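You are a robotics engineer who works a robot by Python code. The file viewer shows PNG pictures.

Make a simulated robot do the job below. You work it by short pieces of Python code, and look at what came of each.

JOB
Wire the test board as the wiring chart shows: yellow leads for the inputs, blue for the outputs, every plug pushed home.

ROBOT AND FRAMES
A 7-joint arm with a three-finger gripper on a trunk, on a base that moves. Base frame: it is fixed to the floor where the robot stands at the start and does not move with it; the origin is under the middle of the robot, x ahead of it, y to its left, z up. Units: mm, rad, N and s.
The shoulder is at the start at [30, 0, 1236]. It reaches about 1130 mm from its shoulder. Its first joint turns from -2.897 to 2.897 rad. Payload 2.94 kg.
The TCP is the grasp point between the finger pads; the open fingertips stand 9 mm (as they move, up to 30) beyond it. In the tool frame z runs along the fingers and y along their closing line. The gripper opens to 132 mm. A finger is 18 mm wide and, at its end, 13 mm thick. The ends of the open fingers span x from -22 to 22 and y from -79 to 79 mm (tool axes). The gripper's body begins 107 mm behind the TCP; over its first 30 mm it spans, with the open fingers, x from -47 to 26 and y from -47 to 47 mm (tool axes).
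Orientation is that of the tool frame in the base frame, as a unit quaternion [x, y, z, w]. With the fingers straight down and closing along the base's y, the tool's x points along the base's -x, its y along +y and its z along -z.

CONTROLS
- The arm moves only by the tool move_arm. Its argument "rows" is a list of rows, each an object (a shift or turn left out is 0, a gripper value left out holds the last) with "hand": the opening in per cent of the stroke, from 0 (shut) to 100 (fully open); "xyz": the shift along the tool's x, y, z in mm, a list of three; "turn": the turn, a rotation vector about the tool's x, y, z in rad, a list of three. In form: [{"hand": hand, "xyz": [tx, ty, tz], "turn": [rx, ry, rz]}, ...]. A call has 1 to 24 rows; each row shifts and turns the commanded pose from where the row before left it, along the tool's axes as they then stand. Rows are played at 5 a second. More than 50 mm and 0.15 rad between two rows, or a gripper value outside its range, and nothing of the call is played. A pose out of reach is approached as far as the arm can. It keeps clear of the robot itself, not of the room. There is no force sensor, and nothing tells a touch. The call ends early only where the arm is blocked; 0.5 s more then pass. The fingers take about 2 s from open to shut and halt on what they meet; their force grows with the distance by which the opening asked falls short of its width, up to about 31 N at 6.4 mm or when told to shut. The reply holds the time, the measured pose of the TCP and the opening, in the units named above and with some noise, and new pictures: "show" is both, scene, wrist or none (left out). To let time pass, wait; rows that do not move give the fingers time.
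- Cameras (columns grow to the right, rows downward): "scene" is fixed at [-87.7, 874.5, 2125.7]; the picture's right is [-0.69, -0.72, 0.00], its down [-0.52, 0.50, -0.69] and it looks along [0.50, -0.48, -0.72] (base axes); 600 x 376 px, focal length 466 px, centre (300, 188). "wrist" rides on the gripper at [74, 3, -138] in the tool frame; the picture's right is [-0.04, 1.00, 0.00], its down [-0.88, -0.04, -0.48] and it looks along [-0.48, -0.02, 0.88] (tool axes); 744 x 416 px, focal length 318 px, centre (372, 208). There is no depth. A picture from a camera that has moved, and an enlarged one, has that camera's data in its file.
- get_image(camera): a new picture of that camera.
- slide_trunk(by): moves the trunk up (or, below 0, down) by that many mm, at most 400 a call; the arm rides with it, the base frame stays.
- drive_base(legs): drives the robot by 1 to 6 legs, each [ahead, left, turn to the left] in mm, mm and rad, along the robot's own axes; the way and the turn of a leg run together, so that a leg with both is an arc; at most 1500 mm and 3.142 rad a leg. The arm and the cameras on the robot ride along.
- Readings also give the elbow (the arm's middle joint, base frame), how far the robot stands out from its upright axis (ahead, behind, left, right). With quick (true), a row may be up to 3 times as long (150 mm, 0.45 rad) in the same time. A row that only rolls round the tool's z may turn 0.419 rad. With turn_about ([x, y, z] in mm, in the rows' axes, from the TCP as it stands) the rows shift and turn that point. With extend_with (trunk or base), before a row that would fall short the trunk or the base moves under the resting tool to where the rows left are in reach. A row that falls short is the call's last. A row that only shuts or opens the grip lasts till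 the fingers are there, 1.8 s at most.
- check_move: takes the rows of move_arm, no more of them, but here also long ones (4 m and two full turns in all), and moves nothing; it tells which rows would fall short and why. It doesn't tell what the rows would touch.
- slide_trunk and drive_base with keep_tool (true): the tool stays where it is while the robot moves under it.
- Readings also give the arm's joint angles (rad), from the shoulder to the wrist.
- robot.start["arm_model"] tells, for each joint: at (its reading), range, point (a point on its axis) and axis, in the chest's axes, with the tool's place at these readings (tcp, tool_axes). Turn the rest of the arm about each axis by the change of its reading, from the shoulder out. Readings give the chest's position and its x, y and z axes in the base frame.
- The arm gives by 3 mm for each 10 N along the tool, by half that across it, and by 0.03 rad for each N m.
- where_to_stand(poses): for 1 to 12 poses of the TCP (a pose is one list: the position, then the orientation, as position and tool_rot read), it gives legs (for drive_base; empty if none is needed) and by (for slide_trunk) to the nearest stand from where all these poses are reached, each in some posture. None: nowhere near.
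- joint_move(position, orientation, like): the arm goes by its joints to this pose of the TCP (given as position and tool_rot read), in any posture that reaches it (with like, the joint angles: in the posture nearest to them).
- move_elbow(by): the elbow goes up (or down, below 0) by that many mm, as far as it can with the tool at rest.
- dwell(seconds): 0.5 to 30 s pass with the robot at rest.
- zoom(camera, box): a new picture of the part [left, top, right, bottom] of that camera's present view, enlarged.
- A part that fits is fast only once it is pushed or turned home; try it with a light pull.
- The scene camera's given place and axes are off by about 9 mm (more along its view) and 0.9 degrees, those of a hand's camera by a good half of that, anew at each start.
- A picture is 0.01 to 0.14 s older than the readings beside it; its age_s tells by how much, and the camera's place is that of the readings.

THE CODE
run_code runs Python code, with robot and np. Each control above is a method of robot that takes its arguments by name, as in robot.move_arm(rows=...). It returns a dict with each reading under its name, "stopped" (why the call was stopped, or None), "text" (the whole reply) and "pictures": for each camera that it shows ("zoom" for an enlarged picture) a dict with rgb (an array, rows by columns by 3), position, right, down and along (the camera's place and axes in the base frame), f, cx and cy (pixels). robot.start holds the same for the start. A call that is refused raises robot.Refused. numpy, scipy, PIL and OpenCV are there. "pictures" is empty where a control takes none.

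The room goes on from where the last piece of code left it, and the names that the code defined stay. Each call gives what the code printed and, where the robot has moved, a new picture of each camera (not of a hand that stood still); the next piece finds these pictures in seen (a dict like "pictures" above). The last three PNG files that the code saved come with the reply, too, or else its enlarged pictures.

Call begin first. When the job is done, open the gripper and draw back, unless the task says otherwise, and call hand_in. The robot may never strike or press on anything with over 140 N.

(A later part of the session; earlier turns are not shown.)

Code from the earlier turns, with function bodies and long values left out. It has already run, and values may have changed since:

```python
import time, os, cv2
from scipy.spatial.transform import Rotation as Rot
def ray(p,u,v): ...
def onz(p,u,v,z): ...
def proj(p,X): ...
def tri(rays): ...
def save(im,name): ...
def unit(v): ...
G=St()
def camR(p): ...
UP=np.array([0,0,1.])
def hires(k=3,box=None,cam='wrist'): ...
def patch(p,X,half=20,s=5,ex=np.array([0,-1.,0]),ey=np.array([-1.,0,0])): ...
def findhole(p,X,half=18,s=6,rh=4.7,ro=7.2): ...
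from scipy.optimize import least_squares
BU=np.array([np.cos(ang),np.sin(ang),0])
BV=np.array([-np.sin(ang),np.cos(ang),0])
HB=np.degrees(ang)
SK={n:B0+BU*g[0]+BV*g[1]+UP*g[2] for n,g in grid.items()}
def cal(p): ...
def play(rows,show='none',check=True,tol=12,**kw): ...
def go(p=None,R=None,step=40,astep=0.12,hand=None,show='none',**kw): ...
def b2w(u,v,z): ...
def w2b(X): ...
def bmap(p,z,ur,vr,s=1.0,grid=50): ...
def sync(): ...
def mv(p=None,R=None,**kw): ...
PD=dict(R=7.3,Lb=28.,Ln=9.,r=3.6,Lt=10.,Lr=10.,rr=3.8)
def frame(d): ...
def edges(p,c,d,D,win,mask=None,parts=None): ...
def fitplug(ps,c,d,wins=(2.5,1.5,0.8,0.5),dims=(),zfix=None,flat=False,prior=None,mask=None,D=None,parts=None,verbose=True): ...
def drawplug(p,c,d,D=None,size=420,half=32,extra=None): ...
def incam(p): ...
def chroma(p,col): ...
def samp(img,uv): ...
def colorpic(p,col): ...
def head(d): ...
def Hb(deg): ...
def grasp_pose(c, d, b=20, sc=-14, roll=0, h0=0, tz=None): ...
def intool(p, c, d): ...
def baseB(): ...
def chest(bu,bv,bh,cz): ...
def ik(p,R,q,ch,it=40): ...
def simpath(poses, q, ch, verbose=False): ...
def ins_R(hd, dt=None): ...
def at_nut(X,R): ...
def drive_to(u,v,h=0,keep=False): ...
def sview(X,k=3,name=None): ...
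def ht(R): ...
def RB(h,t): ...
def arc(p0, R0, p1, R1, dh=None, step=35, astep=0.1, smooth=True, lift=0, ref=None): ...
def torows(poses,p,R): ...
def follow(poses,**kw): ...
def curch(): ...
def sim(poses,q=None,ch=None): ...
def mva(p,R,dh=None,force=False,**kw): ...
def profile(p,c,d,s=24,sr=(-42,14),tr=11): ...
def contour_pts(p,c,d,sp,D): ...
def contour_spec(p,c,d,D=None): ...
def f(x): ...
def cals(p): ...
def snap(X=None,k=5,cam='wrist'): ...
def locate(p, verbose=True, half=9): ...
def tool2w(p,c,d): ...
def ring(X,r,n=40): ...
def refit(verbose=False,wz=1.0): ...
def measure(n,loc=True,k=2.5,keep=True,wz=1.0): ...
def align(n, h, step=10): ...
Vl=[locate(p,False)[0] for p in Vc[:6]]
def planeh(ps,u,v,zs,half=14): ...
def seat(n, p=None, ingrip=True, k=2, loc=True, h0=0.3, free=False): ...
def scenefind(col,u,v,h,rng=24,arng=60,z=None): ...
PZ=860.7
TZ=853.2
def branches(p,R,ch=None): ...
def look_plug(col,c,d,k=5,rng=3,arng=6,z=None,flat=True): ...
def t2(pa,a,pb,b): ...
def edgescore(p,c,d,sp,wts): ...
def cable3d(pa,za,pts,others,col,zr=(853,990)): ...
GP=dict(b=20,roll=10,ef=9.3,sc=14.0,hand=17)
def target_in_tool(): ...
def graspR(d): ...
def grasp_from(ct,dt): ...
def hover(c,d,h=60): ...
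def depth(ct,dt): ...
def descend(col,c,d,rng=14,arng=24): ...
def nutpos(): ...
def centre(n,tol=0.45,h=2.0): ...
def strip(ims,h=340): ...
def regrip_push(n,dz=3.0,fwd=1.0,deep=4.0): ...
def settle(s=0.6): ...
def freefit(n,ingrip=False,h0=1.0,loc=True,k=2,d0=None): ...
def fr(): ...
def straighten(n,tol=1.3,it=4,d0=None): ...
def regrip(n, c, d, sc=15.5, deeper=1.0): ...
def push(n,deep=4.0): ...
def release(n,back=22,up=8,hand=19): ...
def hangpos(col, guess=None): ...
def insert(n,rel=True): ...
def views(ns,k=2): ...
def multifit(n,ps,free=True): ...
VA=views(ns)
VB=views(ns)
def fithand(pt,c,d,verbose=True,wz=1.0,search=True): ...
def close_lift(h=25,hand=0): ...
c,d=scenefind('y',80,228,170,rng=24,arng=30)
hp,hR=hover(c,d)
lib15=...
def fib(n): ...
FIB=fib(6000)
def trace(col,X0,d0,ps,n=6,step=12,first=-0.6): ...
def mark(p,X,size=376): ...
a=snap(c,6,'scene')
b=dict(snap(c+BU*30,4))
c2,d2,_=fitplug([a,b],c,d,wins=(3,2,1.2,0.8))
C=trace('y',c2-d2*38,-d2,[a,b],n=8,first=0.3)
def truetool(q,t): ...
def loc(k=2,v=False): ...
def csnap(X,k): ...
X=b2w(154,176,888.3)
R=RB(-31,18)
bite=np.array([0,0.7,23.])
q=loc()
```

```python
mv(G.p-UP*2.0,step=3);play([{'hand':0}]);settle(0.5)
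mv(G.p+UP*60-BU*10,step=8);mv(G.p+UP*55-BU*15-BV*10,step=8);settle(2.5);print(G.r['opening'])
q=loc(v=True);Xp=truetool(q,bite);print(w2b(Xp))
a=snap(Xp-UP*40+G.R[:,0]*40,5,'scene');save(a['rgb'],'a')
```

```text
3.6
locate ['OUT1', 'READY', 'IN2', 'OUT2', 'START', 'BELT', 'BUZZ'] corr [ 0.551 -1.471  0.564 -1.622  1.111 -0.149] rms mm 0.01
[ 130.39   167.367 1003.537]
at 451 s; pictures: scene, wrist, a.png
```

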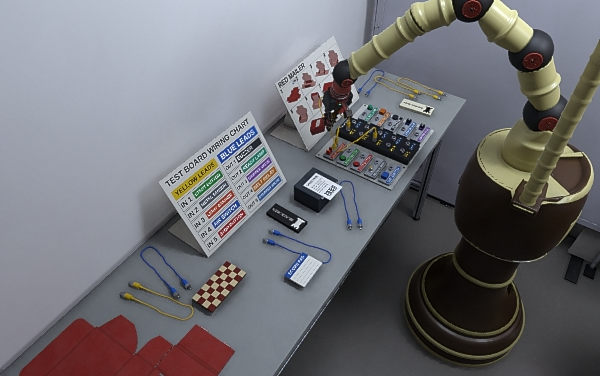

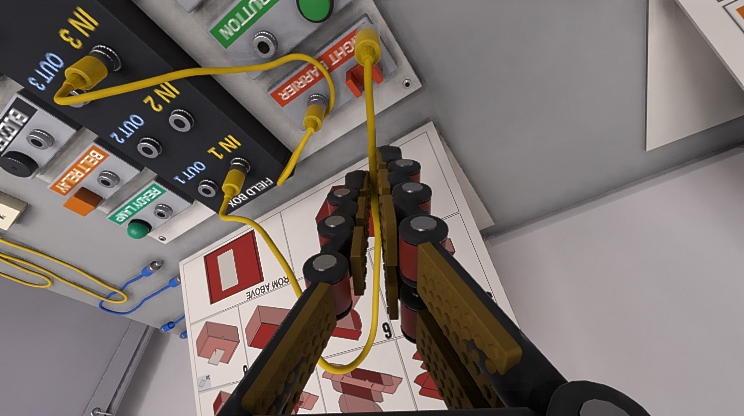

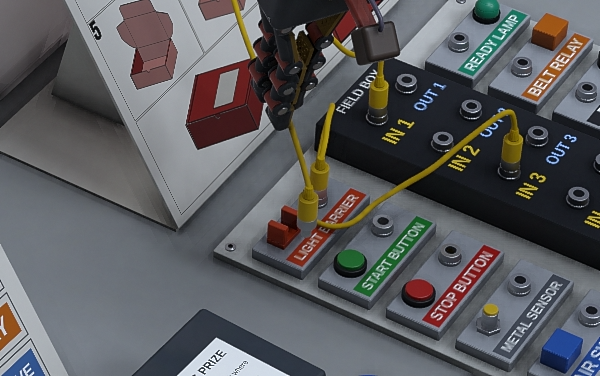

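```python
def hangfit(col,guess,rng=15,scene=True,verbose=True):
    # hanging plug: nut centre, by a coarse search and an edge fit in the hand camera (and the scene camera for the search)
    b=csnap(guess+UP*12,4 if rng>6 else 6);ps=[b]+([snap(guess,6,'scene')] if scene else [])
    g=np.arange(-rng,rng+0.1,1.0 if rng>6 else 0.5);O=np.stack(np.meshgrid(g,g,g),-1).reshape(-1,3);sc=0
    for p in ps:
        ch=np.clip(chroma(p,col)/0.25,0,1);v=p['position']-guess;v[2]=0;e1=unit(v);e2=np.cross(UP,e1)
        def surf(s,t): return guess+UP*s+7.5*(e2*t+e1*np.sqrt(max(0,1-t*t)))
        A=[surf(s,t) for s in(26,18,10.5) for t in(-0.85,0,0.85)]+[guess+UP*27-e1*6+e2*t for t in(-3,3)]
        Bo=[surf(s,t) for s in(26,18,10) for t in(-1.2,1.2)]+[surf(s,t) for s in(7,2) for t in(-0.6,0,0.6)]
        f=lambda P:samp(ch,proj(p,O[:,None,:]+np.array(P)[None])).mean(1)
        sc=sc+f(A)-f(Bo)
    if not scene: sc=sc-0.01*O[:,2]**2
    c=guess+O[sc.argmax()];c0=c.copy()
    c,d,_=fitplug([b],c,-UP,wins=(1.2,0.8,0.5,0.4),prior=lambda c2,d2:[d2[0]/0.02,d2[1]/0.02,(c2[2]-c0[2])/1.5],verbose=verbose)
    G.im=drawplug(b,c,d,size=376,half=30,extra=ring(SK[G.n],4.4));G.cw,G.dw=c,d
    e=c+d*11-SK[G.n];print('score %.2f'%sc.max(),'coarse',w2b(c0),'nut',w2b(c),'lean',np.degrees([d@BU,d@BV]),'tip-socket',np.array([e@BU,e@BV,e[2]]));return c,d
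G.n='START'
w=csnap(Xp,1.01);g=tri([ray(a,308,207),ray(G.big,367*2,45*2)]);print(w2b(g[0]),g[1])
c,d=hangfit('y',g[0]-UP*18,8);ims=[G.im]
hang_t=G.R.T@(c-G.p)
R=RB(5,25);pos=SK['START']+UP*60-R@hang_t
mva(pos,R,step=8,astep=0.04);settle(2.5);loc()
c,d=hangfit('y',G.p+G.R@hang_t,12);ims+=[G.im,sview(SK['START']+UP*50,5)]
save(strip(ims),'a')
```

```text
[ 84.726 194.983 944.57 ] [0.5656377819545683, 0.5656377819547427]
inliers [(66, 70)]
score 1.72 coarse [ 85.701 194.761 926.57 ] nut [ 86.074 194.113 924.137] lean [-0.744  0.581] tip-socket [25.932 76.225 30.916]
sim miss 0.0 margin 0.83 jump 0.11 min|q6| 0.24 end [-0.225  0.212  0.524  1.734 -0.23   0.241  0.349]
inliers [(88, 89)]
score 1.60 coarse [ 53.444 116.252 943.707] nut [ 53.886 116.457 941.852] lean [-0.352 -0.064] tip-socket [-6.182 -1.555 48.63 ]
at 458 s; pictures: scene, wrist, a.png
```

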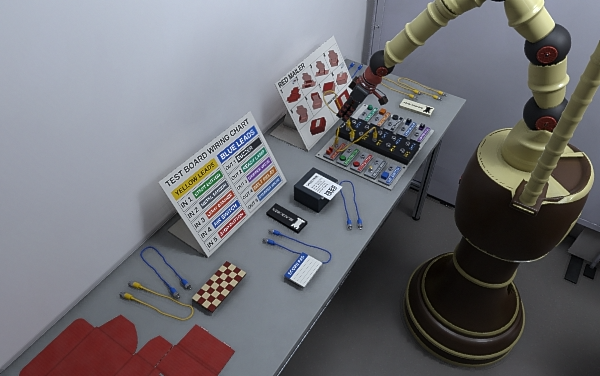

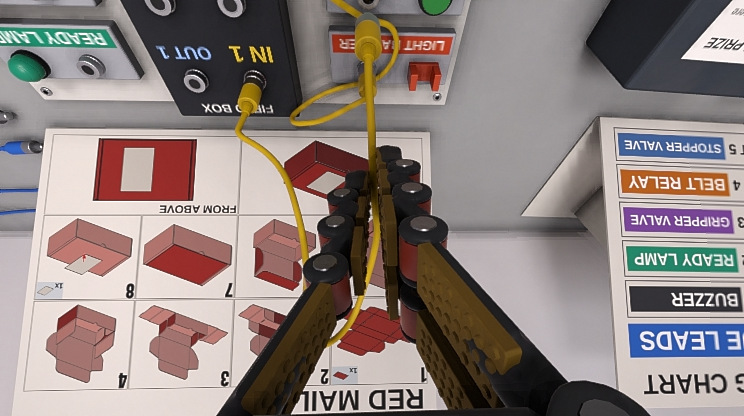

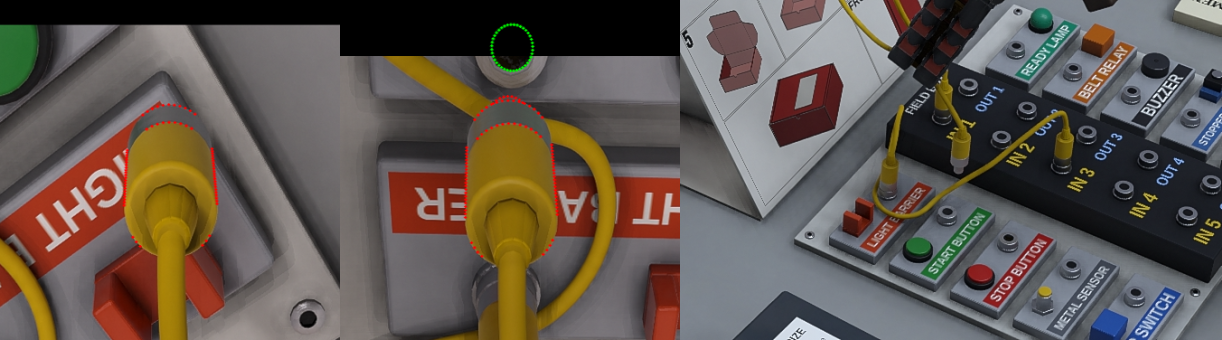

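```python
def hang_to(h,col,step=5,rng=3,wait=1.2):
    want=SK[G.n]+UP*(11+h);mv(G.p+(want-G.cw),step=step);settle(wait);loc();return hangfit(col,want,rng)
ims=[]
hang_to(15,'y',rng=5);ims.append(G.im)
for i in range(3):
    c,d=hang_to(2.5,'y',step=3);e=c+d*11-SK[G.n]
    if np.hypot(e[0],e[1])<0.8: break
ims.append(G.im)
c,d=hang_to(-4,'y',step=1.5,rng=4);ims+=[G.im,sview(SK['START']+UP*20,6)]
save(strip(ims),'a')
```

```text
inliers [(87, 89)]
score 1.60 coarse [ 59.557 116.05  911.723] nut [ 59.373 116.164 910.863] lean [-0.274 -0.256] tip-socket [-0.68  -1.885 17.641]
inliers [(84, 91)]
score 1.63 coarse [ 60.332 119.463 897.723] nut [ 59.962 119.901 896.894] lean [-1.326  0.917] tip-socket [-0.293  2.078  3.676]
inliers [(84, 91)]
score 1.64 coarse [ 58.914 117.734 897.223] nut [ 58.518 118.238 895.54 ] lean [-2.507  2.61 ] tip-socket [-1.963  0.739  2.34 ]
inliers [(84, 91)]
score 1.54 coarse [ 60.    118.    897.723] nut [ 59.412 118.901 896.003] lean [-3.196  3.358] tip-socket [-1.201  1.546  2.817]
inliers [(77, 83)]
score 1.41 coarse [ 57.23  117.09  893.223] nut [ 57.397 118.705 894.165] lean [1.215 6.385] tip-socket [-2.369  1.931  1.014]
at 470 s; pictures: scene, wrist, a.png
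```

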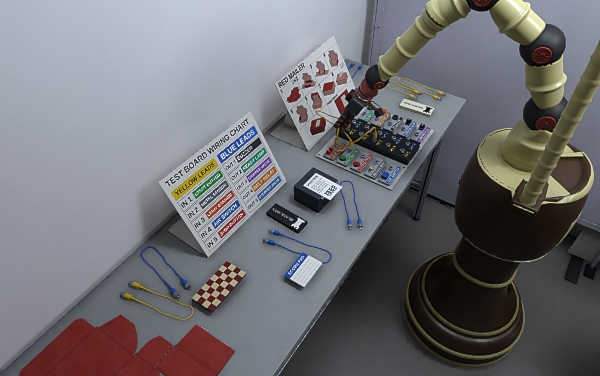

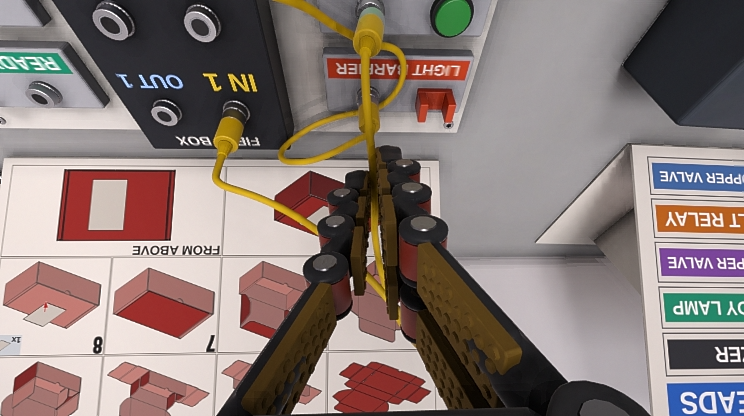

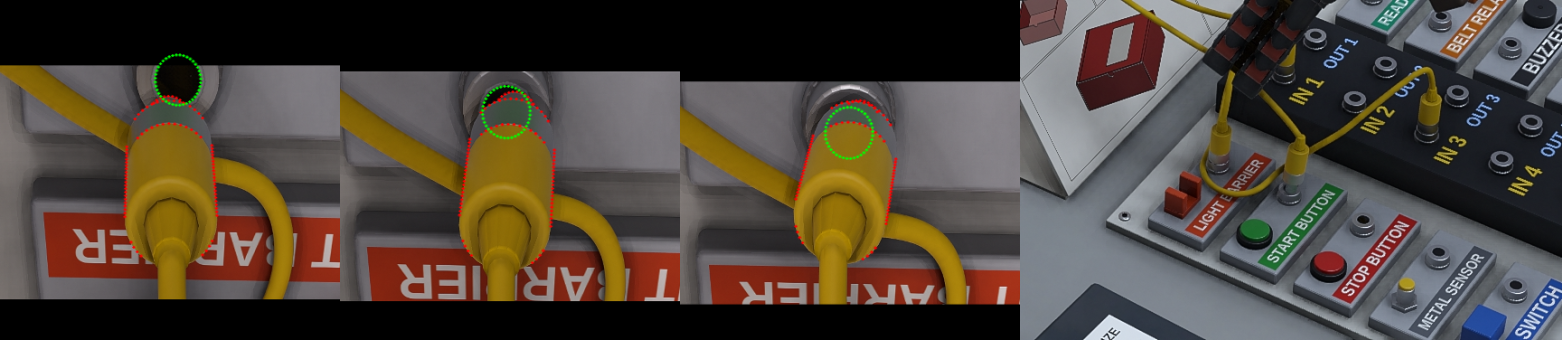

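```python
def scene_loc(X,k=6):
    p=snap(X,k,'scene');ds=[]
    H,Wd=p['rgb'].shape[:2]
    for n,Y in SK.items():
        if n in G.filled: continue
        uv=proj(p,Y)
        if not(25<uv[0]<Wd-25 and 25<uv[1]<H-25): continue
        uv2,sc,r,res,im=findhole(p,Y,half=11)
        if sc>42 and res<0.2 and 3.9<r<5.0 and np.linalg.norm(uv2-uv)<5: ds.append(uv2-uv)
    if ds: G.sshift=np.median(ds,0)
    q=dict(p);q['cx']+=G.sshift[0];q['cy']+=G.sshift[1];return q,ds
G.sshift=np.zeros(2)
q,ds=scene_loc(SK['START']);print(np.array(ds))
def hangfit(col,guess,rng=4,verbose=False,d0=None):
    b=csnap(guess+UP*12,4 if rng>6 else 5);a=scene_loc(guess)[0];ps=[b,a]
    g=np.arange(-rng,rng+0.1,1.0 if rng>6 else 0.5);O=np.stack(np.meshgrid(g,g,g),-1).reshape(-1,3);sc=0
    for p in ps:
        ch=np.clip(chroma(p,col)/0.25,0,1);v=p['position']-guess;v[2]=0;e1=unit(v);e2=np.cross(UP,e1)
        def surf(s,t): return guess+UP*s+7.5*(e2*t+e1*np.sqrt(max(0,1-t*t)))
        A=[surf(s,t) for s in(26,18,10.5) for t in(-0.85,0,0.85)]+[guess+UP*27-e1*6+e2*t for t in(-3,3)]
        Bo=[surf(s,t) for s in(26,18,10) for t in(-1.2,1.2)]+[surf(s,t) for s in(7.5,2) for t in(-0.6,0,0.6)]
        f=lambda P:samp(ch,proj(p,O[:,None,:]+np.array(P)[None])).mean(1)
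        sc=sc+f(A)-f(Bo)
    c=guess+O[sc.argmax()]
    c,d,_=fitplug(ps,c,-UP,wins=(2,1.2,0.8,0.6),prior=lambda c2,d2:[d2[0]/0.05,d2[1]/0.05],verbose=verbose)
    G.im=np.hstack([drawplug(p,c,d,size=300,half=30,extra=ring(SK[G.n],4.4)) for p in ps]);G.cw,G.dw=c,d
    e=c+d*11-SK[G.n];G.e=e;print('lean',np.round(np.degrees([d@BU,d@BV]),1),'tip-socket',np.round([e@BU,e@BV,e[2]],2));return c,d
loc();c,d=hangfit('y',G.cw,4,True);ims=[G.im]
mv(G.p+UP*13,step=3);settle(1.5);loc();c,d=hangfit('y',SK['START']+UP*19,6,True);ims.append(G.im)
save(np.hstack(ims),'a')
```

```text
[[ 1.007 -3.341]
 [ 1.049 -3.413]
 [ 1.265 -3.526]
 [ 1.196 -2.991]
 [ 1.413 -3.83 ]
 [ 1.482 -3.481]
 [ 1.534 -3.545]
 [ 1.387 -2.973]
 [ 1.647 -3.025]]
inliers [(76, 85), (53, 121)]
lean [0.9 6.5] tip-socket [-1.89  2.03 -0.41]
inliers [(81, 91), (46, 119)]
lean [-0.6  3.3] tip-socket [3.   0.76 6.54]
at 474 s; pictures: scene, wrist, a.png
```

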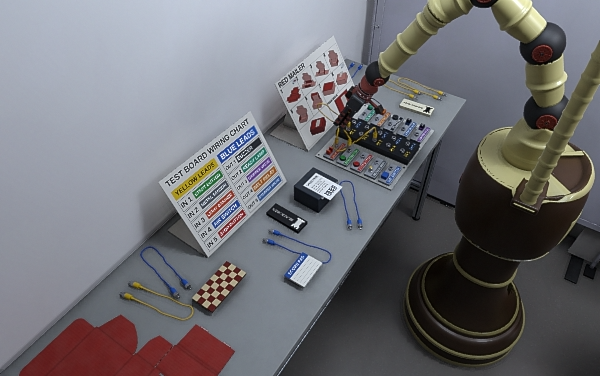

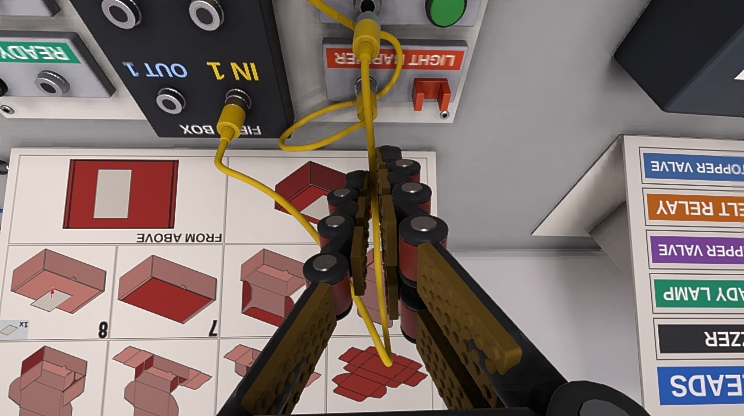

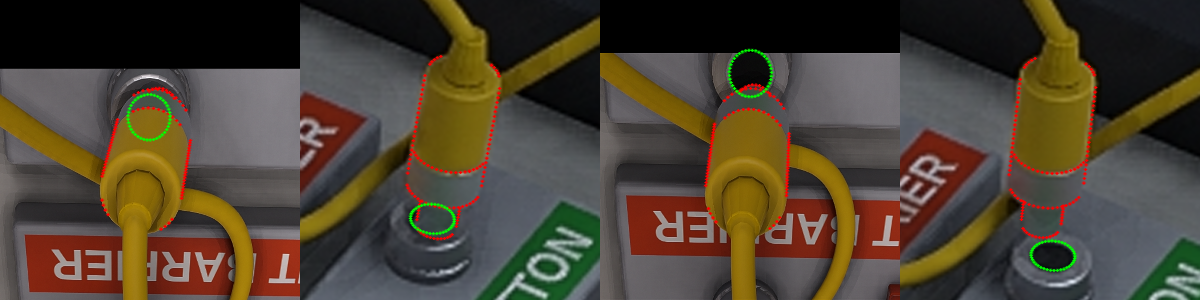

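```python
def tip_to(h,col,step=3,wait=1.5,gain=1.0,rng=4):
    dl=-G.e*np.array([gain,gain,1])+UP*h;mv(G.p+dl,step=step);settle(wait);loc();return hangfit(col,G.cw+dl,rng)
def drop_in(col,tries=4):
    for t in range(tries):
        for i in range(3):
            if np.hypot(*G.e[:2])<0.9 and 1<G.e[2]<4.5: break
            tip_to(2.8,col)
        tip_to(-4.5,col,step=2,wait=0.8,rng=5)
        if G.e[2]<-2.2 and np.hypot(*G.e[:2])<1.6: return True
        mv(G.p+UP*9,step=3);settle(1.5);loc();hangfit(col,SK[G.n]+UP*15,6)
    return False
ok=drop_in('y');print(ok);save(G.im,'a')
```

```text
lean [-4.4  2.9] tip-socket [-2.9  -1.05  3.01]
lean [-4.5  4.4] tip-socket [-1.25  0.78  3.61]
lean [-4.   4.6] tip-socket [-1.11  0.86  3.56]
lean [-7.  2.] tip-socket [-6.44 -2.99 -0.1 ]
lean [-7.4  6.4] tip-socket [-0.98  1.69  3.96]
lean [-7.9  6.5] tip-socket [-1.18  1.71  4.02]
lean [-7.6  6.4] tip-socket [-1.13  1.71  3.94]
lean [-11.1  10.3] tip-socket [-3.26  0.02  3.42]
lean [-4.9  5.6] tip-socket [ 1.23 -2.45 -2.27]
lean [-13.9  12.6] tip-socket [-0.46  3.36  4.03]
lean [-10.3  14.5] tip-socket [0.87 2.9  3.09]
lean [-3.9  6.3] tip-socket [ 3.09 -1.11  3.88]
lean [-12.4  12.3] tip-socket [-7.11 -0.05  5.58]
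lean [-10.2  12.4] tip-socket [-2.49 -1.41 -1.06]
lean [-6.8  7.6] tip-socket [ 3.04 -0.98  3.32]
lean [-7.3 13.4] tip-socket [1.32 1.62 1.92]
lean [-8.6 12.7] tip-socket [-1.23 -0.79  2.29]
lean [-11.1  12.7] tip-socket [-1.35 -0.88  4.15]
lean [-11.9  13.9] tip-socket [-2.88 -0.92 -1.08]
lean [-14.9  13.5] tip-socket [-2.46  0.13  4.45]
False
at 520 s; pictures: scene, wrist, a.png
```

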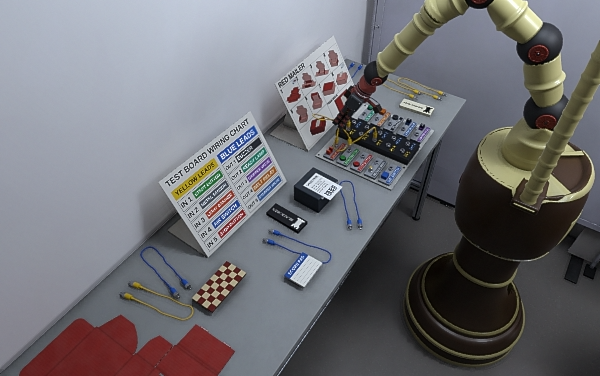

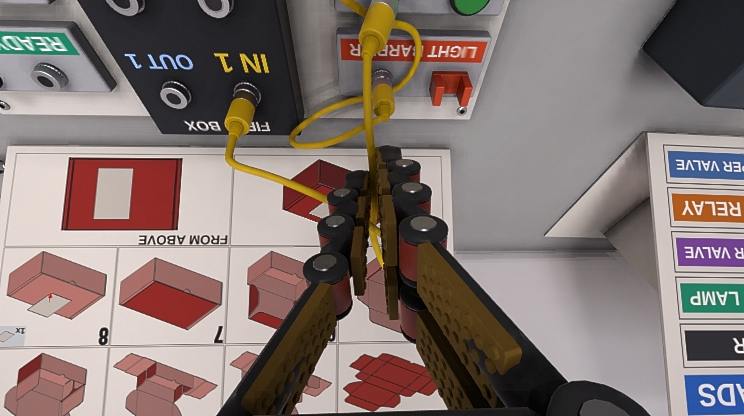

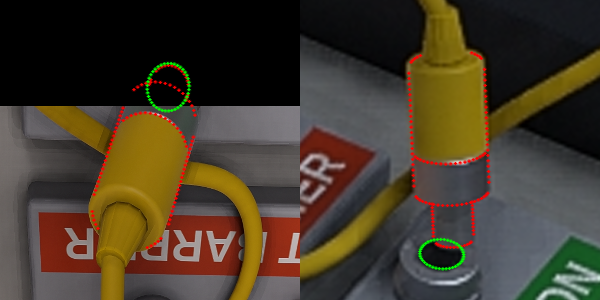

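```python
mv(G.p+UP*45,step=8);settle(1.5);loc();c,d=hangfit('y',SK['START']+UP*60+BU*8-BV*8,10)
jt=c+UP*38-G.p;print('joint from tcp',jt)
def joint_to(u,v,z,step=8): mv(b2w(u,v,z)-jt,step=step)
joint_to(95,200,985);joint_to(95,272,930);settle(2);loc();c,d=hangfit('y',b2w(95,272,930-38),8);print(w2b(c));ims=[G.im]
jt=c+UP*38-G.p
joint_to(95,272,TZ+49.5,4);settle(1)
sync();P=[(b2w(95,272-50*np.sin(a),TZ+4+45*np.cos(a))-jt,G.cR) for a in np.radians([12,24,36,48,60,72,84])]
follow(P);settle(1);ims.append(snap(b2w(95,250,860),3)['rgb'])
save(strip(ims,300),'a')
```

```text
lean [-0.6 -0.9] tip-socket [ 14.   -13.52  40.5 ]
joint from tcp [-33.187 -11.055 -67.675]
no sockets seen
lean [ 0.6 -0.1] tip-socket [ 34.4  156.52   1.81]
[ 94.289 274.54  895.032]
at 538 s; pictures: scene, wrist, a.png
```

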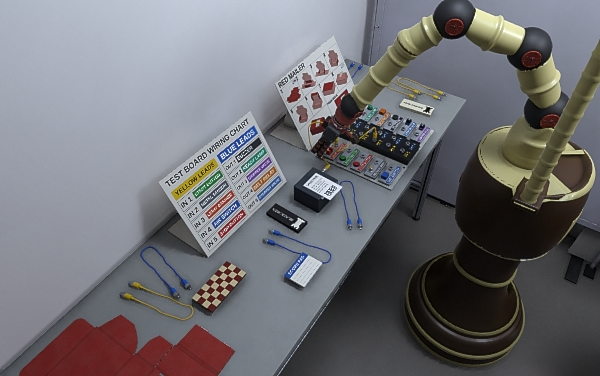

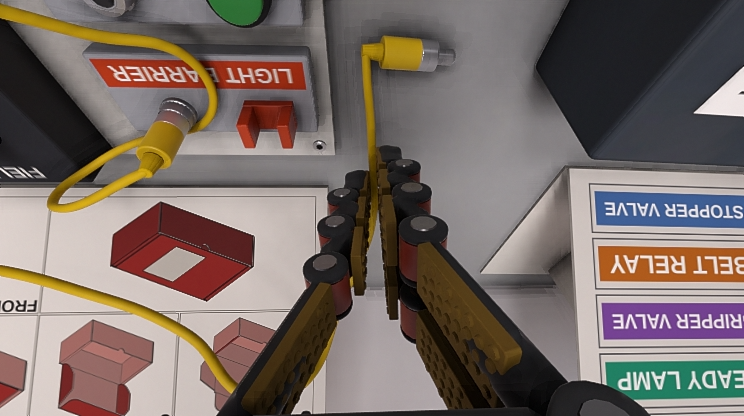

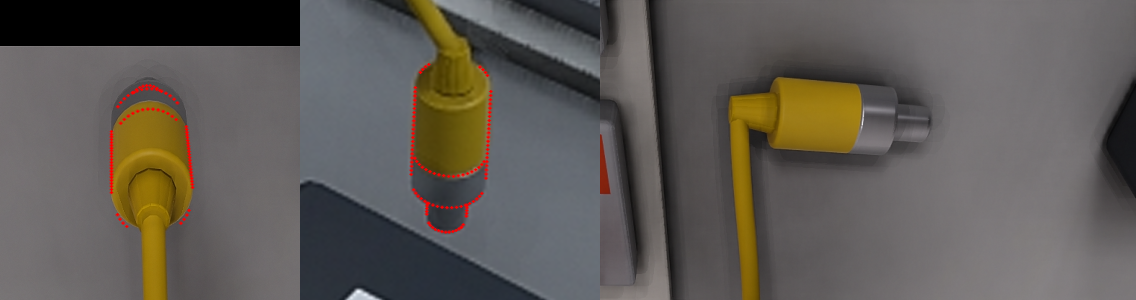

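```python
play([{'hand':5}]);play([{'hand':14}]);settle(1)
mv(G.p-G.R[:,2]*50+UP*20,step=10);mv(G.p+UP*70,step=20);settle(1.5)
q=loc(2,True);save(bmap(q,860,(-20,250),(80,350),2.4),'a')
```

```text
locate ['OUT1'] corr [ 0.993 -0.417  1.153 -2.307 -1.118  1.419] rms mm 0.00
at 545 s; pictures: scene, wrist, a.png
```

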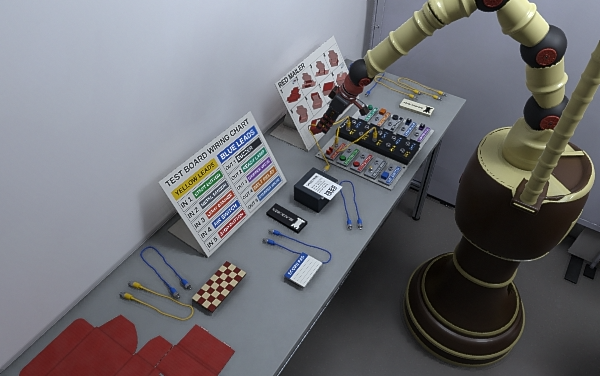

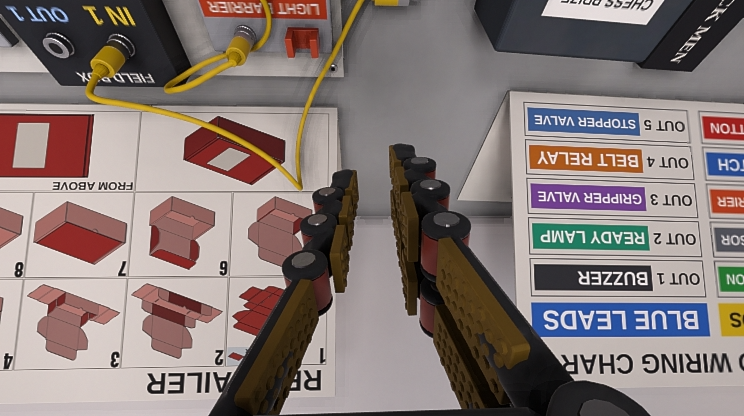

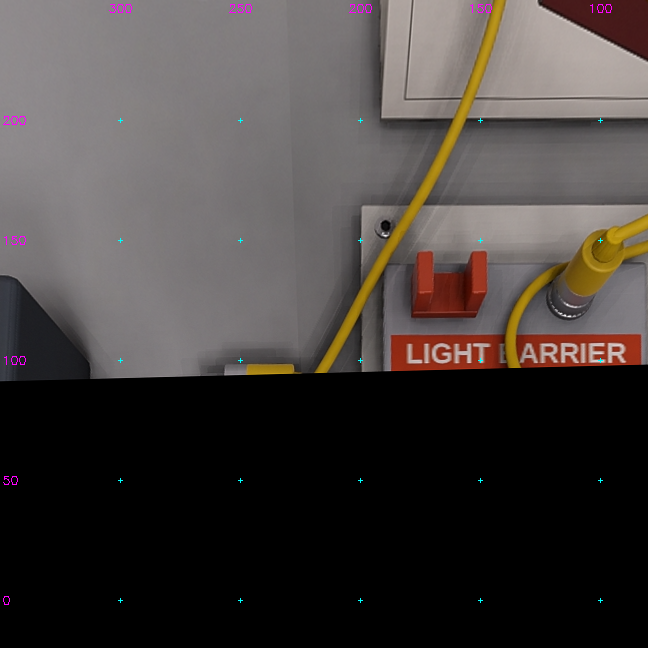

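```python
def pick(col,u,v,h,via=120,dh=None,rng=14,arng=24,lift=25):
    c=b2w(u,v,PZ);d=Hb(h);hp,hR=hover(c,d)
    if via: mva(hp+UP*via,hR,dh=dh,astep=0.14)
    play([{'hand':GP['hand']}]);mva(hp,hR);settle()
    c,d=descend(col,c,d,rng,arng);ims=[G.ims[0],G.ims[-1]]
    n=unit([G.dt[2],0,-G.dt[0]]);th=(np.array([9,0,29.])-G.ct)@n;ah=G.ct[0]/G.dt[0];side=(G.ct-G.dt*18)[1]-0.7
    if th<4.6 or abs(ah-GP['sc'])>1.2 or abs(side)>1.6:
        dl=G.R@(G.dt*(ah-GP['sc'])+np.array([0,side,0]))-UP*max(0,5.2-th);print('correct',dl);go(G.cp+dl,step=2);settle()
        c,d,G.ct,G.dt=look_plug(col,c,d);print(depth(G.ct,G.dt));th=(np.array([9,0,29.])-G.ct)@n;ims.append(G.im)
    G.ims=ims
    if th<4.2: print('too shallow');return False
    close_lift(lift);G.ims.append(G.im);return G.r['opening']>13
ok=pick('y',91,256,90,via=70)
if ok:
    mva(G.p+UP*75,G.R,step=15)
    R=ins_R(-18);mva(at_nut(b2w(75,175,985),R),R,dh=70,ref=G.ct,astep=0.11);print(G.r['opening'])
    mva(at_nut(SK['START']+UP*55,R),R,step=12);settle(1);e=measure('START',k=2);G.ims+=[G.im,sview(b2w(80,130,930),4)]
save(strip(G.ims,300),'a')
```

```text
sim miss 0.0 margin 0.79 jump 0.36 min|q6| 0.30 end [-0.217  0.649  0.336  1.301  0.46   0.996 -1.605]
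sim miss 0.0 margin 0.78 jump 0.05 min|q6| 0.91 end [-0.22   0.752  0.34   1.294  0.492  0.907 -1.658]
inliers [(114, 119)]
score 1.16 nut [ 91.489 253.894 859.471] head 90.1 pitch -0.9 in tool [ 8.578 -6.729 86.728] [-0.934 -0.005  0.357]
inliers [(107, 113)]
score 1.11 nut [ 91.33  253.1   860.838] head 90.0 pitch -0.5 in tool [-8.812 -3.178 46.024] [-0.936 -0.004  0.353]
inliers [(109, 113)]
score 1.14 nut [ 90.477 253.451 860.127] head 89.9 pitch -0.6 in tool [-11.849   0.75   35.83 ] [-0.937  0.006  0.349]
last step [-0.608 -0.561 -4.102]
meas-cmd [-0.592  2.861 -0.198] rot [0. 0. 0.]
inliers [(111, 113)]
score 1.11 nut [ 90.616 254.217 860.09 ] head 90.0 pitch -0.4 in tool [-12.204   0.526  31.444] [-0.937  0.006  0.348]
depth past axis: outer finger 9.6 thumb 5.1 third 0.6; nut ahead of centre 13.0 side -0.29
correct [ 0.603 -1.383 -0.142]
inliers [(109, 111)]
score 1.12 nut [ 91.323 254.116 859.319] head 90.1 pitch -0.5 in tool [-13.36    0.59   31.815] [-0.937  0.006  0.349]
depth past axis: outer finger 9.7 thumb 5.2 third 0.6; nut ahead of centre 14.3
inliers [(53, 111)]
in hand [-13.93    0.92   31.693] [-0.933  0.014  0.359] moved [-0.57   0.33  -0.123]
opening 14.7 depth past axis: outer finger 10.4 thumb 5.7 third 1.0; nut ahead of centre 14.9
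sim miss 0.0 margin 0.79 jump 0.02 min|q6| 0.87 end [-0.214  0.688  0.335  1.313  0.471  0.951 -1.626]
sim miss 0.0 margin 0.69 jump 0.19 min|q6| 0.82 end [-0.668  0.475  0.604  1.88  -2.095  1.109 -0.149]
14.7
sim miss 0.0 margin 0.60 jump 0.25 min|q6| 1.11 end [-0.571  0.59   0.624  1.929 -2.26   1.204  0.021]
locate ['OUT1', 'READY', 'IN2', 'OUT2', 'START', 'BELT', 'OUT3', 'BUZZ', 'IN4', 'OUT4'] corr [ 2.541 -0.425  0.611 -1.897  0.264 -0.668] rms mm 0.02
inliers [(53, 111)]
in hand [-13.865   1.048  31.706] [-0.933  0.014  0.358] moved [0.065 0.127 0.014]
tip-socket uvz [ 5.18   0.724 44.504] nut above top 55.50 lean deg [0.02  0.044]
at 570 s; pictures: scene, wrist, a.png
```

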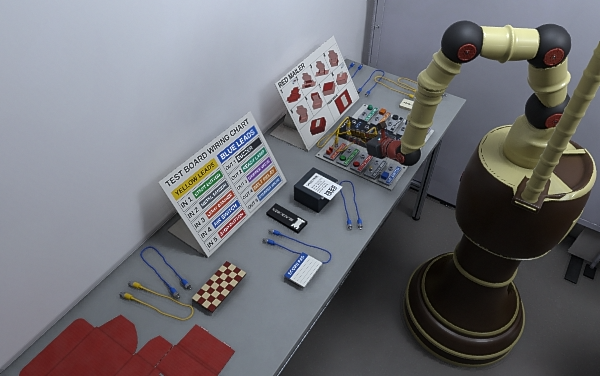

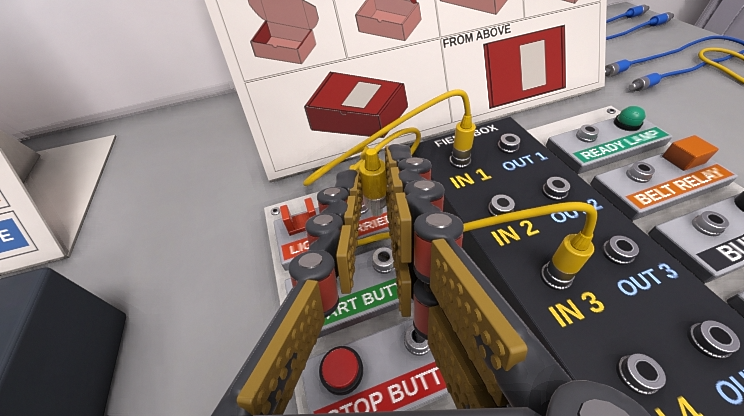

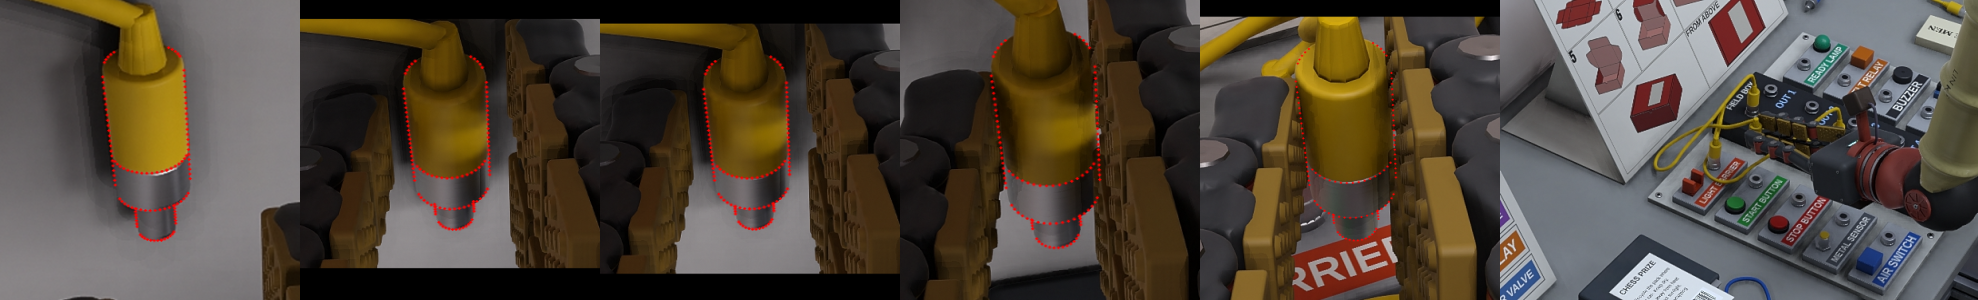

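```python
def sweep_in(n,back=22,h=5):
    f=fr()[0];base=G.p+(SK[n]+UP*(11+h)-G.cw)
    mv(base-f*back+UP*(G.cw[2]-SK[n][2]-11-h),step=10);go(base-f*back,step=10);go(base,step=5);settle(0.6)
sweep_in('START');e=measure('START',k=2)
save(strip([G.im,snap(SK['START'],3)['rgb'],sview(SK['START'],6)]),'a')
```

```text
locate ['OUT3', 'IN4'] corr [ 2.526  0.383  2.51  -2.276 -1.051 -0.076] rms mm 0.01
inliers [(53, 111)]
in hand [-13.759   1.01   31.604] [-0.938  0.023  0.347] moved [ 0.106 -0.038 -0.102]
tip-socket uvz [-3.272 -0.917  5.267] nut above top 16.27 lean deg [-0.741 -0.222]
at 574 s; pictures: scene, wrist, a.png
```

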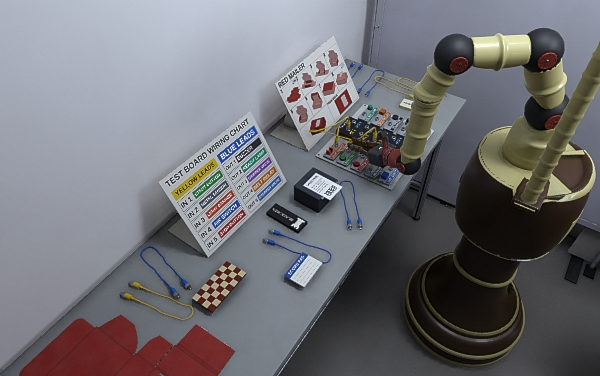

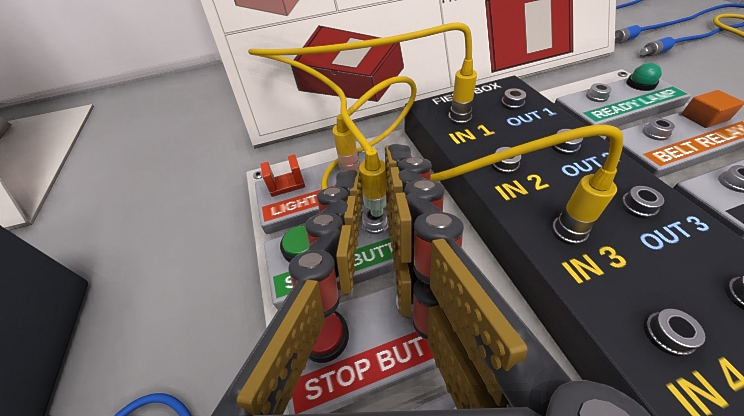

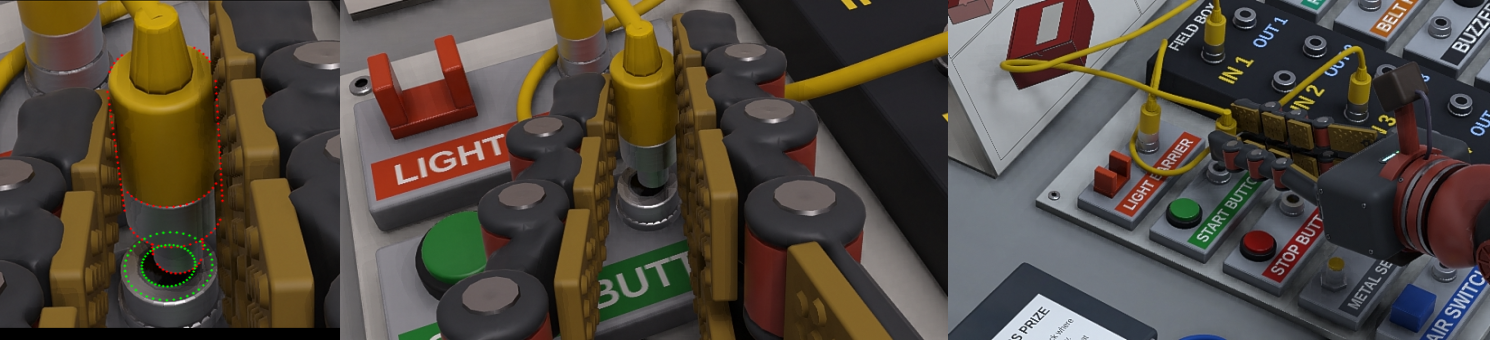

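```python
LM=[];HS=7;PS=5
cands=[(u-22,s*v,873.0) for u in(120,60,0,-60,-120) for s in(1,-1) for v in(104,122,140,158,175)]+[(u-23,v,890.9) for u in(120,60,0,-60,-120) for v in(32,14,-12,-24,-38)]+[(148,v,890.9) for v in(22,0,-22)]
def gpatch(p,X,half): return patch(p,X,half,PS,-BV,-BU).astype(np.float32).mean(2)
for u,v,z in cands:
    X=b2w(u,v,z);ps=[gpatch(p,X,HS) for p in Vl];nn=[(i-i.mean())/(i.std()+1e-3) for i in ps]
    M=np.array([[(a*b).mean() for a in nn] for b in nn])-np.eye(len(nn))
    good=[i for i in range(len(ps)) if M[i].max()>0.93 and ps[i].std()>12]
    if good:
        i=min(good,key=lambda i:np.linalg.norm(Vl[i]['position']-X));LM.append((X,ps[i]))
print(len(LM),'of',len(cands))
def findlm(p,rng=5):
    H,Wd=p['rgb'].shape[:2];out=[]
    for X,T in LM:
        q=X-p['position']
        if q@p['along']<50 or np.linalg.norm(q)>420 or -q[2]/np.linalg.norm(q)<0.35: continue
        uv=proj(p,X)
        if not(30<uv[0]<Wd-30 and 30<uv[1]<H-30): continue
        r=cv2.matchTemplate(gpatch(p,X,HS+rng),T,cv2.TM_CCOEFF_NORMED);j,i=np.unravel_index(r.argmax(),r.shape)
        if r[j,i]<0.88 or min(i,j)<1 or max(i,j)>r.shape[0]-2: continue
        sub=lambda a,b,c:0.5*(a-c)/(a-2*b+c-1e-9)
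        di=(i+sub(*r[j,i-1:i+2]))/PS-rng;dj=(j+sub(*r[j-1:j+2,i]))/PS-rng
        out.append((X,proj(p,X-BV*di-BU*dj)))
    return out
def locate(p,verbose=True,half=9):
    H,Wd=p['rgb'].shape[:2];ob=[];nm=[]
    for n,X in SK.items():
        if n in G.filled or (X-p['position'])@p['along']<50: continue
        uv=proj(p,X)
        if not(30<uv[0]<Wd-30 and 30<uv[1]<H-30): continue
        uv2,sc,r,res,im=findhole(p,X,half=half+3)
        if sc>48 and res<0.13 and 4.1<r<4.95 and np.linalg.norm(onz(p,*uv2,X[2])-X)<6: ob.append((X,uv2));nm.append(n)
    ob+=findlm(p,6)
    R0=camR(p);ctr=G.p+G.R@G.ct
    def cam(x):
        dR=Rot.from_rotvec(x[3:]/1000).as_matrix();return ctr+dR@(p['position']-ctr)+x[:3],dR@R0
    if not ob: print('no landmarks seen');return p,np.zeros(6),[]
    XX=np.array([o[0] for o in ob]);UU=np.array([o[1] for o in ob])
    def f(x):
        o,R=cam(x);q=(XX-o)@R;e=(np.array([p['cx'],p['cy']])+p['f']*q[:,:2]/q[:,2:]-UU)*q[:,2:]/p['f']/0.1
        return np.r_[e.ravel(),x[:3]/1.5,x[3:]/4]
    s=least_squares(f,np.zeros(6),loss='soft_l1');s=least_squares(f,s.x,loss='cauchy');o,R=cam(s.x);q=dict(p);q['position']=o;q['right'],q['down'],q['along']=R.T
    med=np.median(abs(f(s.x)[:-6]))*0.1
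    if verbose or len(ob)<4 or med>0.08: print('locate',len(nm),'+',len(ob)-len(nm),'corr',np.round(s.x,1),'med %.2f'%med)
    return q,s.x,ob
def measure(n,loc_=True,k=2,keep=True,wz=1.0):
    if loc_: loc(k)
    p=snap(G.p+G.R@(G.ct-G.dt*9),5);c,d=fithand(incam(p),G.ct,G.dt,verbose=False)
    if keep: G.ct,G.dt=c,d
    p=dict(p);p['position']=p['position']+G.corr[0];p['right'],p['down'],p['along']=(G.corr[1]@camR(p)).T
    cw,dw=tool2w(p,c,d);tip=cw+dw*11;e=tip-SK[n];G.cw,G.dw=cw,dw
    print('tip-socket',np.round([e@BU,e@BV,e[2]],2),'lean',np.round(np.degrees([dw@BU,dw@BV]),1),'in hand',np.round(c,1),np.round(d,3))
    G.im=drawplug(p,cw,dw,size=450,half=26,extra=ring(SK[n],4.4)+ring(SK[n],7.2));return e
loc(2,True);e=measure('START',False)
def finish(n,tol=0.7):
    ok=centre(n,tol);print('centred',ok)
    if not ok: G.ims=[G.im];return False
    ok=push(n);print('home',ok)
    if ok: print('RESULT',n,np.round(release(n),2))
    return ok
ok=finish('START');save(strip(G.ims,300),'a')
```

```text
73 of 78
locate 2 + 27 corr [ 2.6  0.4  2.5 -2.7  0.  -0.4] med 0.02
tip-socket [-3.26 -0.9   5.23] lean [-0.8 -0.2] in hand [-13.8   1.   31.6] [-0.938  0.023  0.347]
tip-socket [ 0.43 -0.08  1.41] lean [ 0.2 -0.2] in hand [-13.7   1.   31.6] [-0.938  0.024  0.347]
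centred True
lag [ 2.835 -0.884  2.709]
START collar gap 9.58 lean [-0.284 -0.684]
pushed, lag [1.335 0.416 5.909] 14.7
inliers [(33, 92)]
START gap -0.09 off fwd/right [ 0.369 -0.095] top leans fwd/right deg [ 5.911 -0.776]
pull, lag [1.335 0.116 0.509]
home True
inliers [(90, 92)]
START gap 0.04 off fwd/right [ 0.129 -0.03 ] top leans fwd/right deg [ 4.884 -0.456]
RESULT START [0.04 4.91]
at 588 s; pictures: scene, wrist, a.png
```

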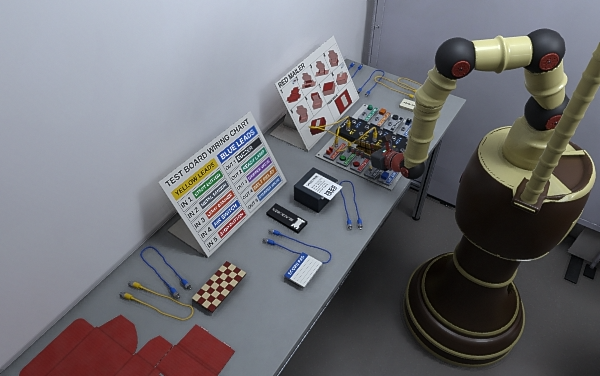

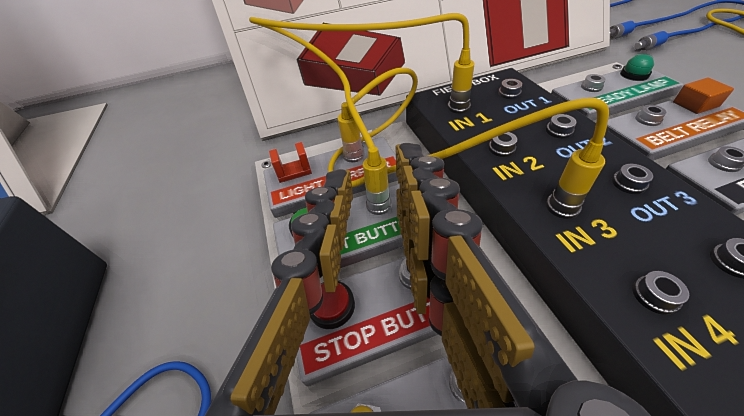

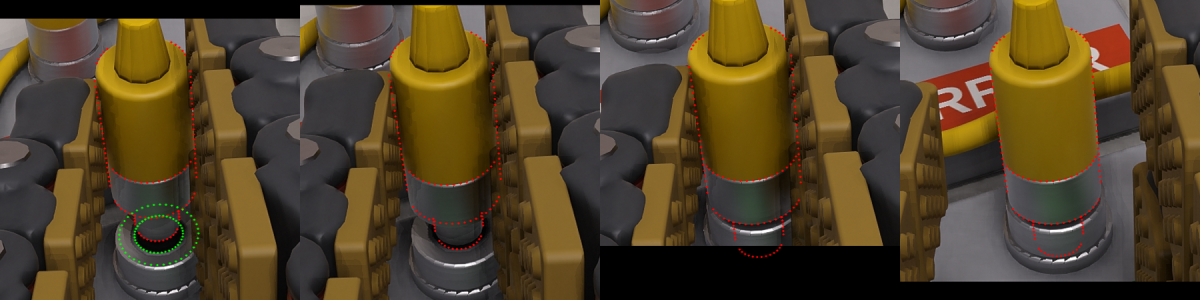

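```python
for n in ('IN1','IN3'):
    c0=SK[n].copy();mk=lambda pp,P,E:((P-c0)[:,2]>-1.5)*1.0
    c,d=multifit(n,[VA[n],VB[n]])
    c,d,D=fitplug([VA[n],VB[n]],c,d,wins=(0.5,0.4),mask=mk,parts=('body','ring','rear','front'),dims=('R','Lb','Ln'));print(w2b(c)-w2b(SK[n]),np.degrees([d@BU,d@BV]),{k:round(float(D[k]),2) for k in('R','Lb','Ln')})
n='START';c,d=freefit(n,False,0.2);A=G.ps
sc_=scene_loc(SK[n])[0];c,d=multifit(n,[A,sc_],free=False)
```

```text
inliers [(77, 92), (73, 94)]
IN1 gap -0.19 off u,v [-0.036  0.025] top leans u,v deg [1.211 2.049]
inliers [(86, 92), (85, 94)]
[ 0.04   0.11  -0.723] [-0.853 -1.619] {'R': 7.49, 'Lb': 28.68, 'Ln': 9.65}
inliers [(82, 92), (69, 92)]
IN3 gap -0.29 off u,v [0.11  0.001] top leans u,v deg [0.766 0.951]
inliers [(88, 92), (88, 92)]
[ 0.06   0.088 -0.555] [-0.892 -0.63 ] {'R': 7.48, 'Lb': 28.45, 'Ln': 9.38}
inliers [(90, 92)]
START gap 0.04 off fwd/right [ 0.129 -0.03 ] top leans fwd/right deg [ 4.891 -0.456]
inliers [(87, 92), (27, 92)]
START gap -0.11 off u,v [ 0.348 -0.049] top leans u,v deg [ 4.168 -0.924]
at 588 s; pictures: 1960_zoom.png, 1962_zoom.png, 1964_zoom.png
```

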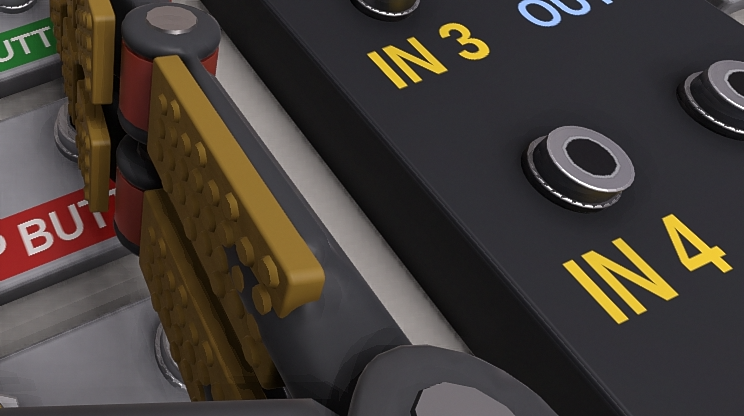

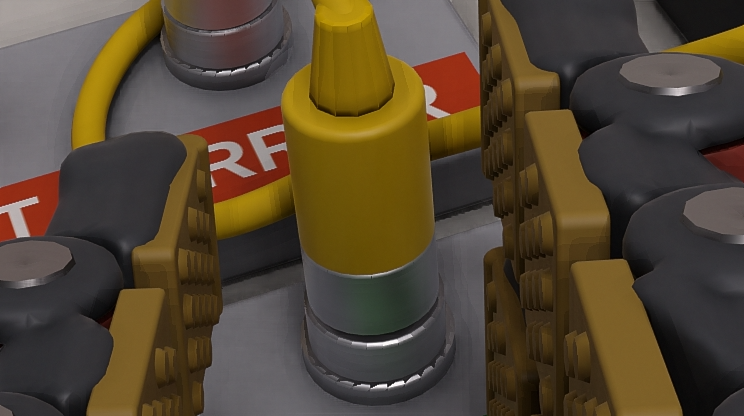

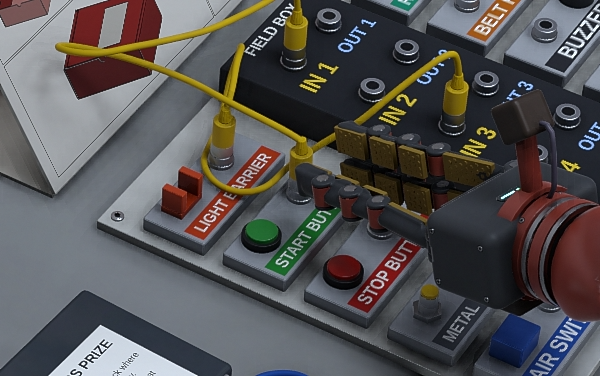

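```python
PD.update(R=7.49,Lb=28.05,Ln=9.0)
def freefit(n,ingrip=False,h0=1.0,loc_=True,k=2,d0=None,p=None):
    if loc_ and p is None: loc(k)
    p=csnap(SK[n]+UP*14,5) if p is None else p
    c0=SK[n]+UP*h0;y=G.R[:,1]
    def mk(pp,P,E):
        q=P-c0;m=q[:,2]>1
        if ingrip: m&=abs(q@y)<6.3
        return m*1.0
    def pr(c2,d2):
        t=c2+d2*5-SK[n];return [t[0]/0.1,t[1]/0.1,d2[0]/0.08,d2[1]/0.08]
    best=None;f,rt=fr()
    for l in(0,0.05):
        dd=unit(-UP-f*l)
        c,d,_=fitplug([p],c0+f*l*5,dd,wins=(1.6,1.0,0.6,0.4),mask=mk,prior=pr,parts=('body','ring','rear'),verbose=False)
        sp,E,nn,wt,ppm=edges(p,c,d,PD,0.4,mk,('body','ring','rear'));P,_=contour_pts(p,c,d,sp,PD);r=((proj(p,P)-E)*nn).sum(1)/ppm;s=((abs(r)<0.12)*wt).sum()
        if best is None or s>best[0]: best=(s,c,d)
    s,c,d=best;G.im=drawplug(p,c,d,size=450,half=24);G.ps=p
    print(n,'fit %d gap %.2f'%(s,c[2]-SK[n][2]),'top leans fwd/right',np.round(np.degrees([-d@f,-d@rt]),1));return c,d
def straighten(n,tol=1.5,it=5):
    for i in range(it):
        c,d=freefit(n,True,0.2);l=-d.copy();l[2]=0
        if np.degrees(np.linalg.norm(l))<tol or i==it-1: break
        go(G.cp-l*22,step=1.5);settle(0.5)
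    return c,d
def release(n,back=22,up=8,hand=19):
    play([{'hand':hand}]);settle(0.5)
    go(G.cp-G.R[:,2]*back+UP*up,step=8);settle(0.6);G.filled.add(n)
    c,d=freefit(n,False,0.2);G.ims.append(G.im);G.last=(c,d);return c[2]-SK[n][2],np.degrees(np.arccos(-d[2]))
def redo(n):
    c,d=G.last;c,d=regrip(n,c,d)
    play([{'hand':0}]);settle(0.5);sync();go(G.cp-UP*3.5,step=1.5);settle(0.5)
    straighten(n);G.ims=[G.im];print('lag',G.p-G.cp);go(G.cp+UP*2.5,step=1.5);settle(0.5);return release(n)
for nn_ in('IN1','IN3','LIGHT'): freefit(nn_,p=VA[nn_]);freefit(nn_,p=VB[nn_])
G.last=freefit(n,False,0.2)
print(redo(n));save(strip(G.ims,300),'a')
```

```text
IN1 fit 62 gap -0.24 top leans fwd/right [ 0.2 -1.9]
IN1 fit 68 gap -0.08 top leans fwd/right [ 0.4 -1.9]
IN3 fit 68 gap -0.17 top leans fwd/right [ 0.6 -0.9]
IN3 fit 64 gap -0.24 top leans fwd/right [ 0.9 -1.1]
LIGHT fit 68 gap -0.37 top leans fwd/right [-2.8 -2.4]
LIGHT fit 57 gap -0.20 top leans fwd/right [-0.8 -1.9]
START fit 64 gap 0.09 top leans fwd/right [ 3.9 -0.4]
START fit 65 gap 0.13 top leans fwd/right [ 3.7 -0.4]
depth past axis: outer finger 8.9 thumb 5.2 third 1.6; nut ahead of centre 14.8 side -0.2689042014805394
START fit 18 gap -0.63 top leans fwd/right [3.9 1.8]
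START fit 19 gap -0.72 top leans fwd/right [1.2 1.5]
START fit 18 gap -0.55 top leans fwd/right [0.2 1. ]
lag [-0.353 -1.714  2.   ]
START fit 65 gap -0.09 top leans fwd/right [-0.9  0.6]
(np.float64(-0.09177462404511516), np.float64(1.1386322219670908))
at 599 s; pictures: scene, wrist, a.png
```

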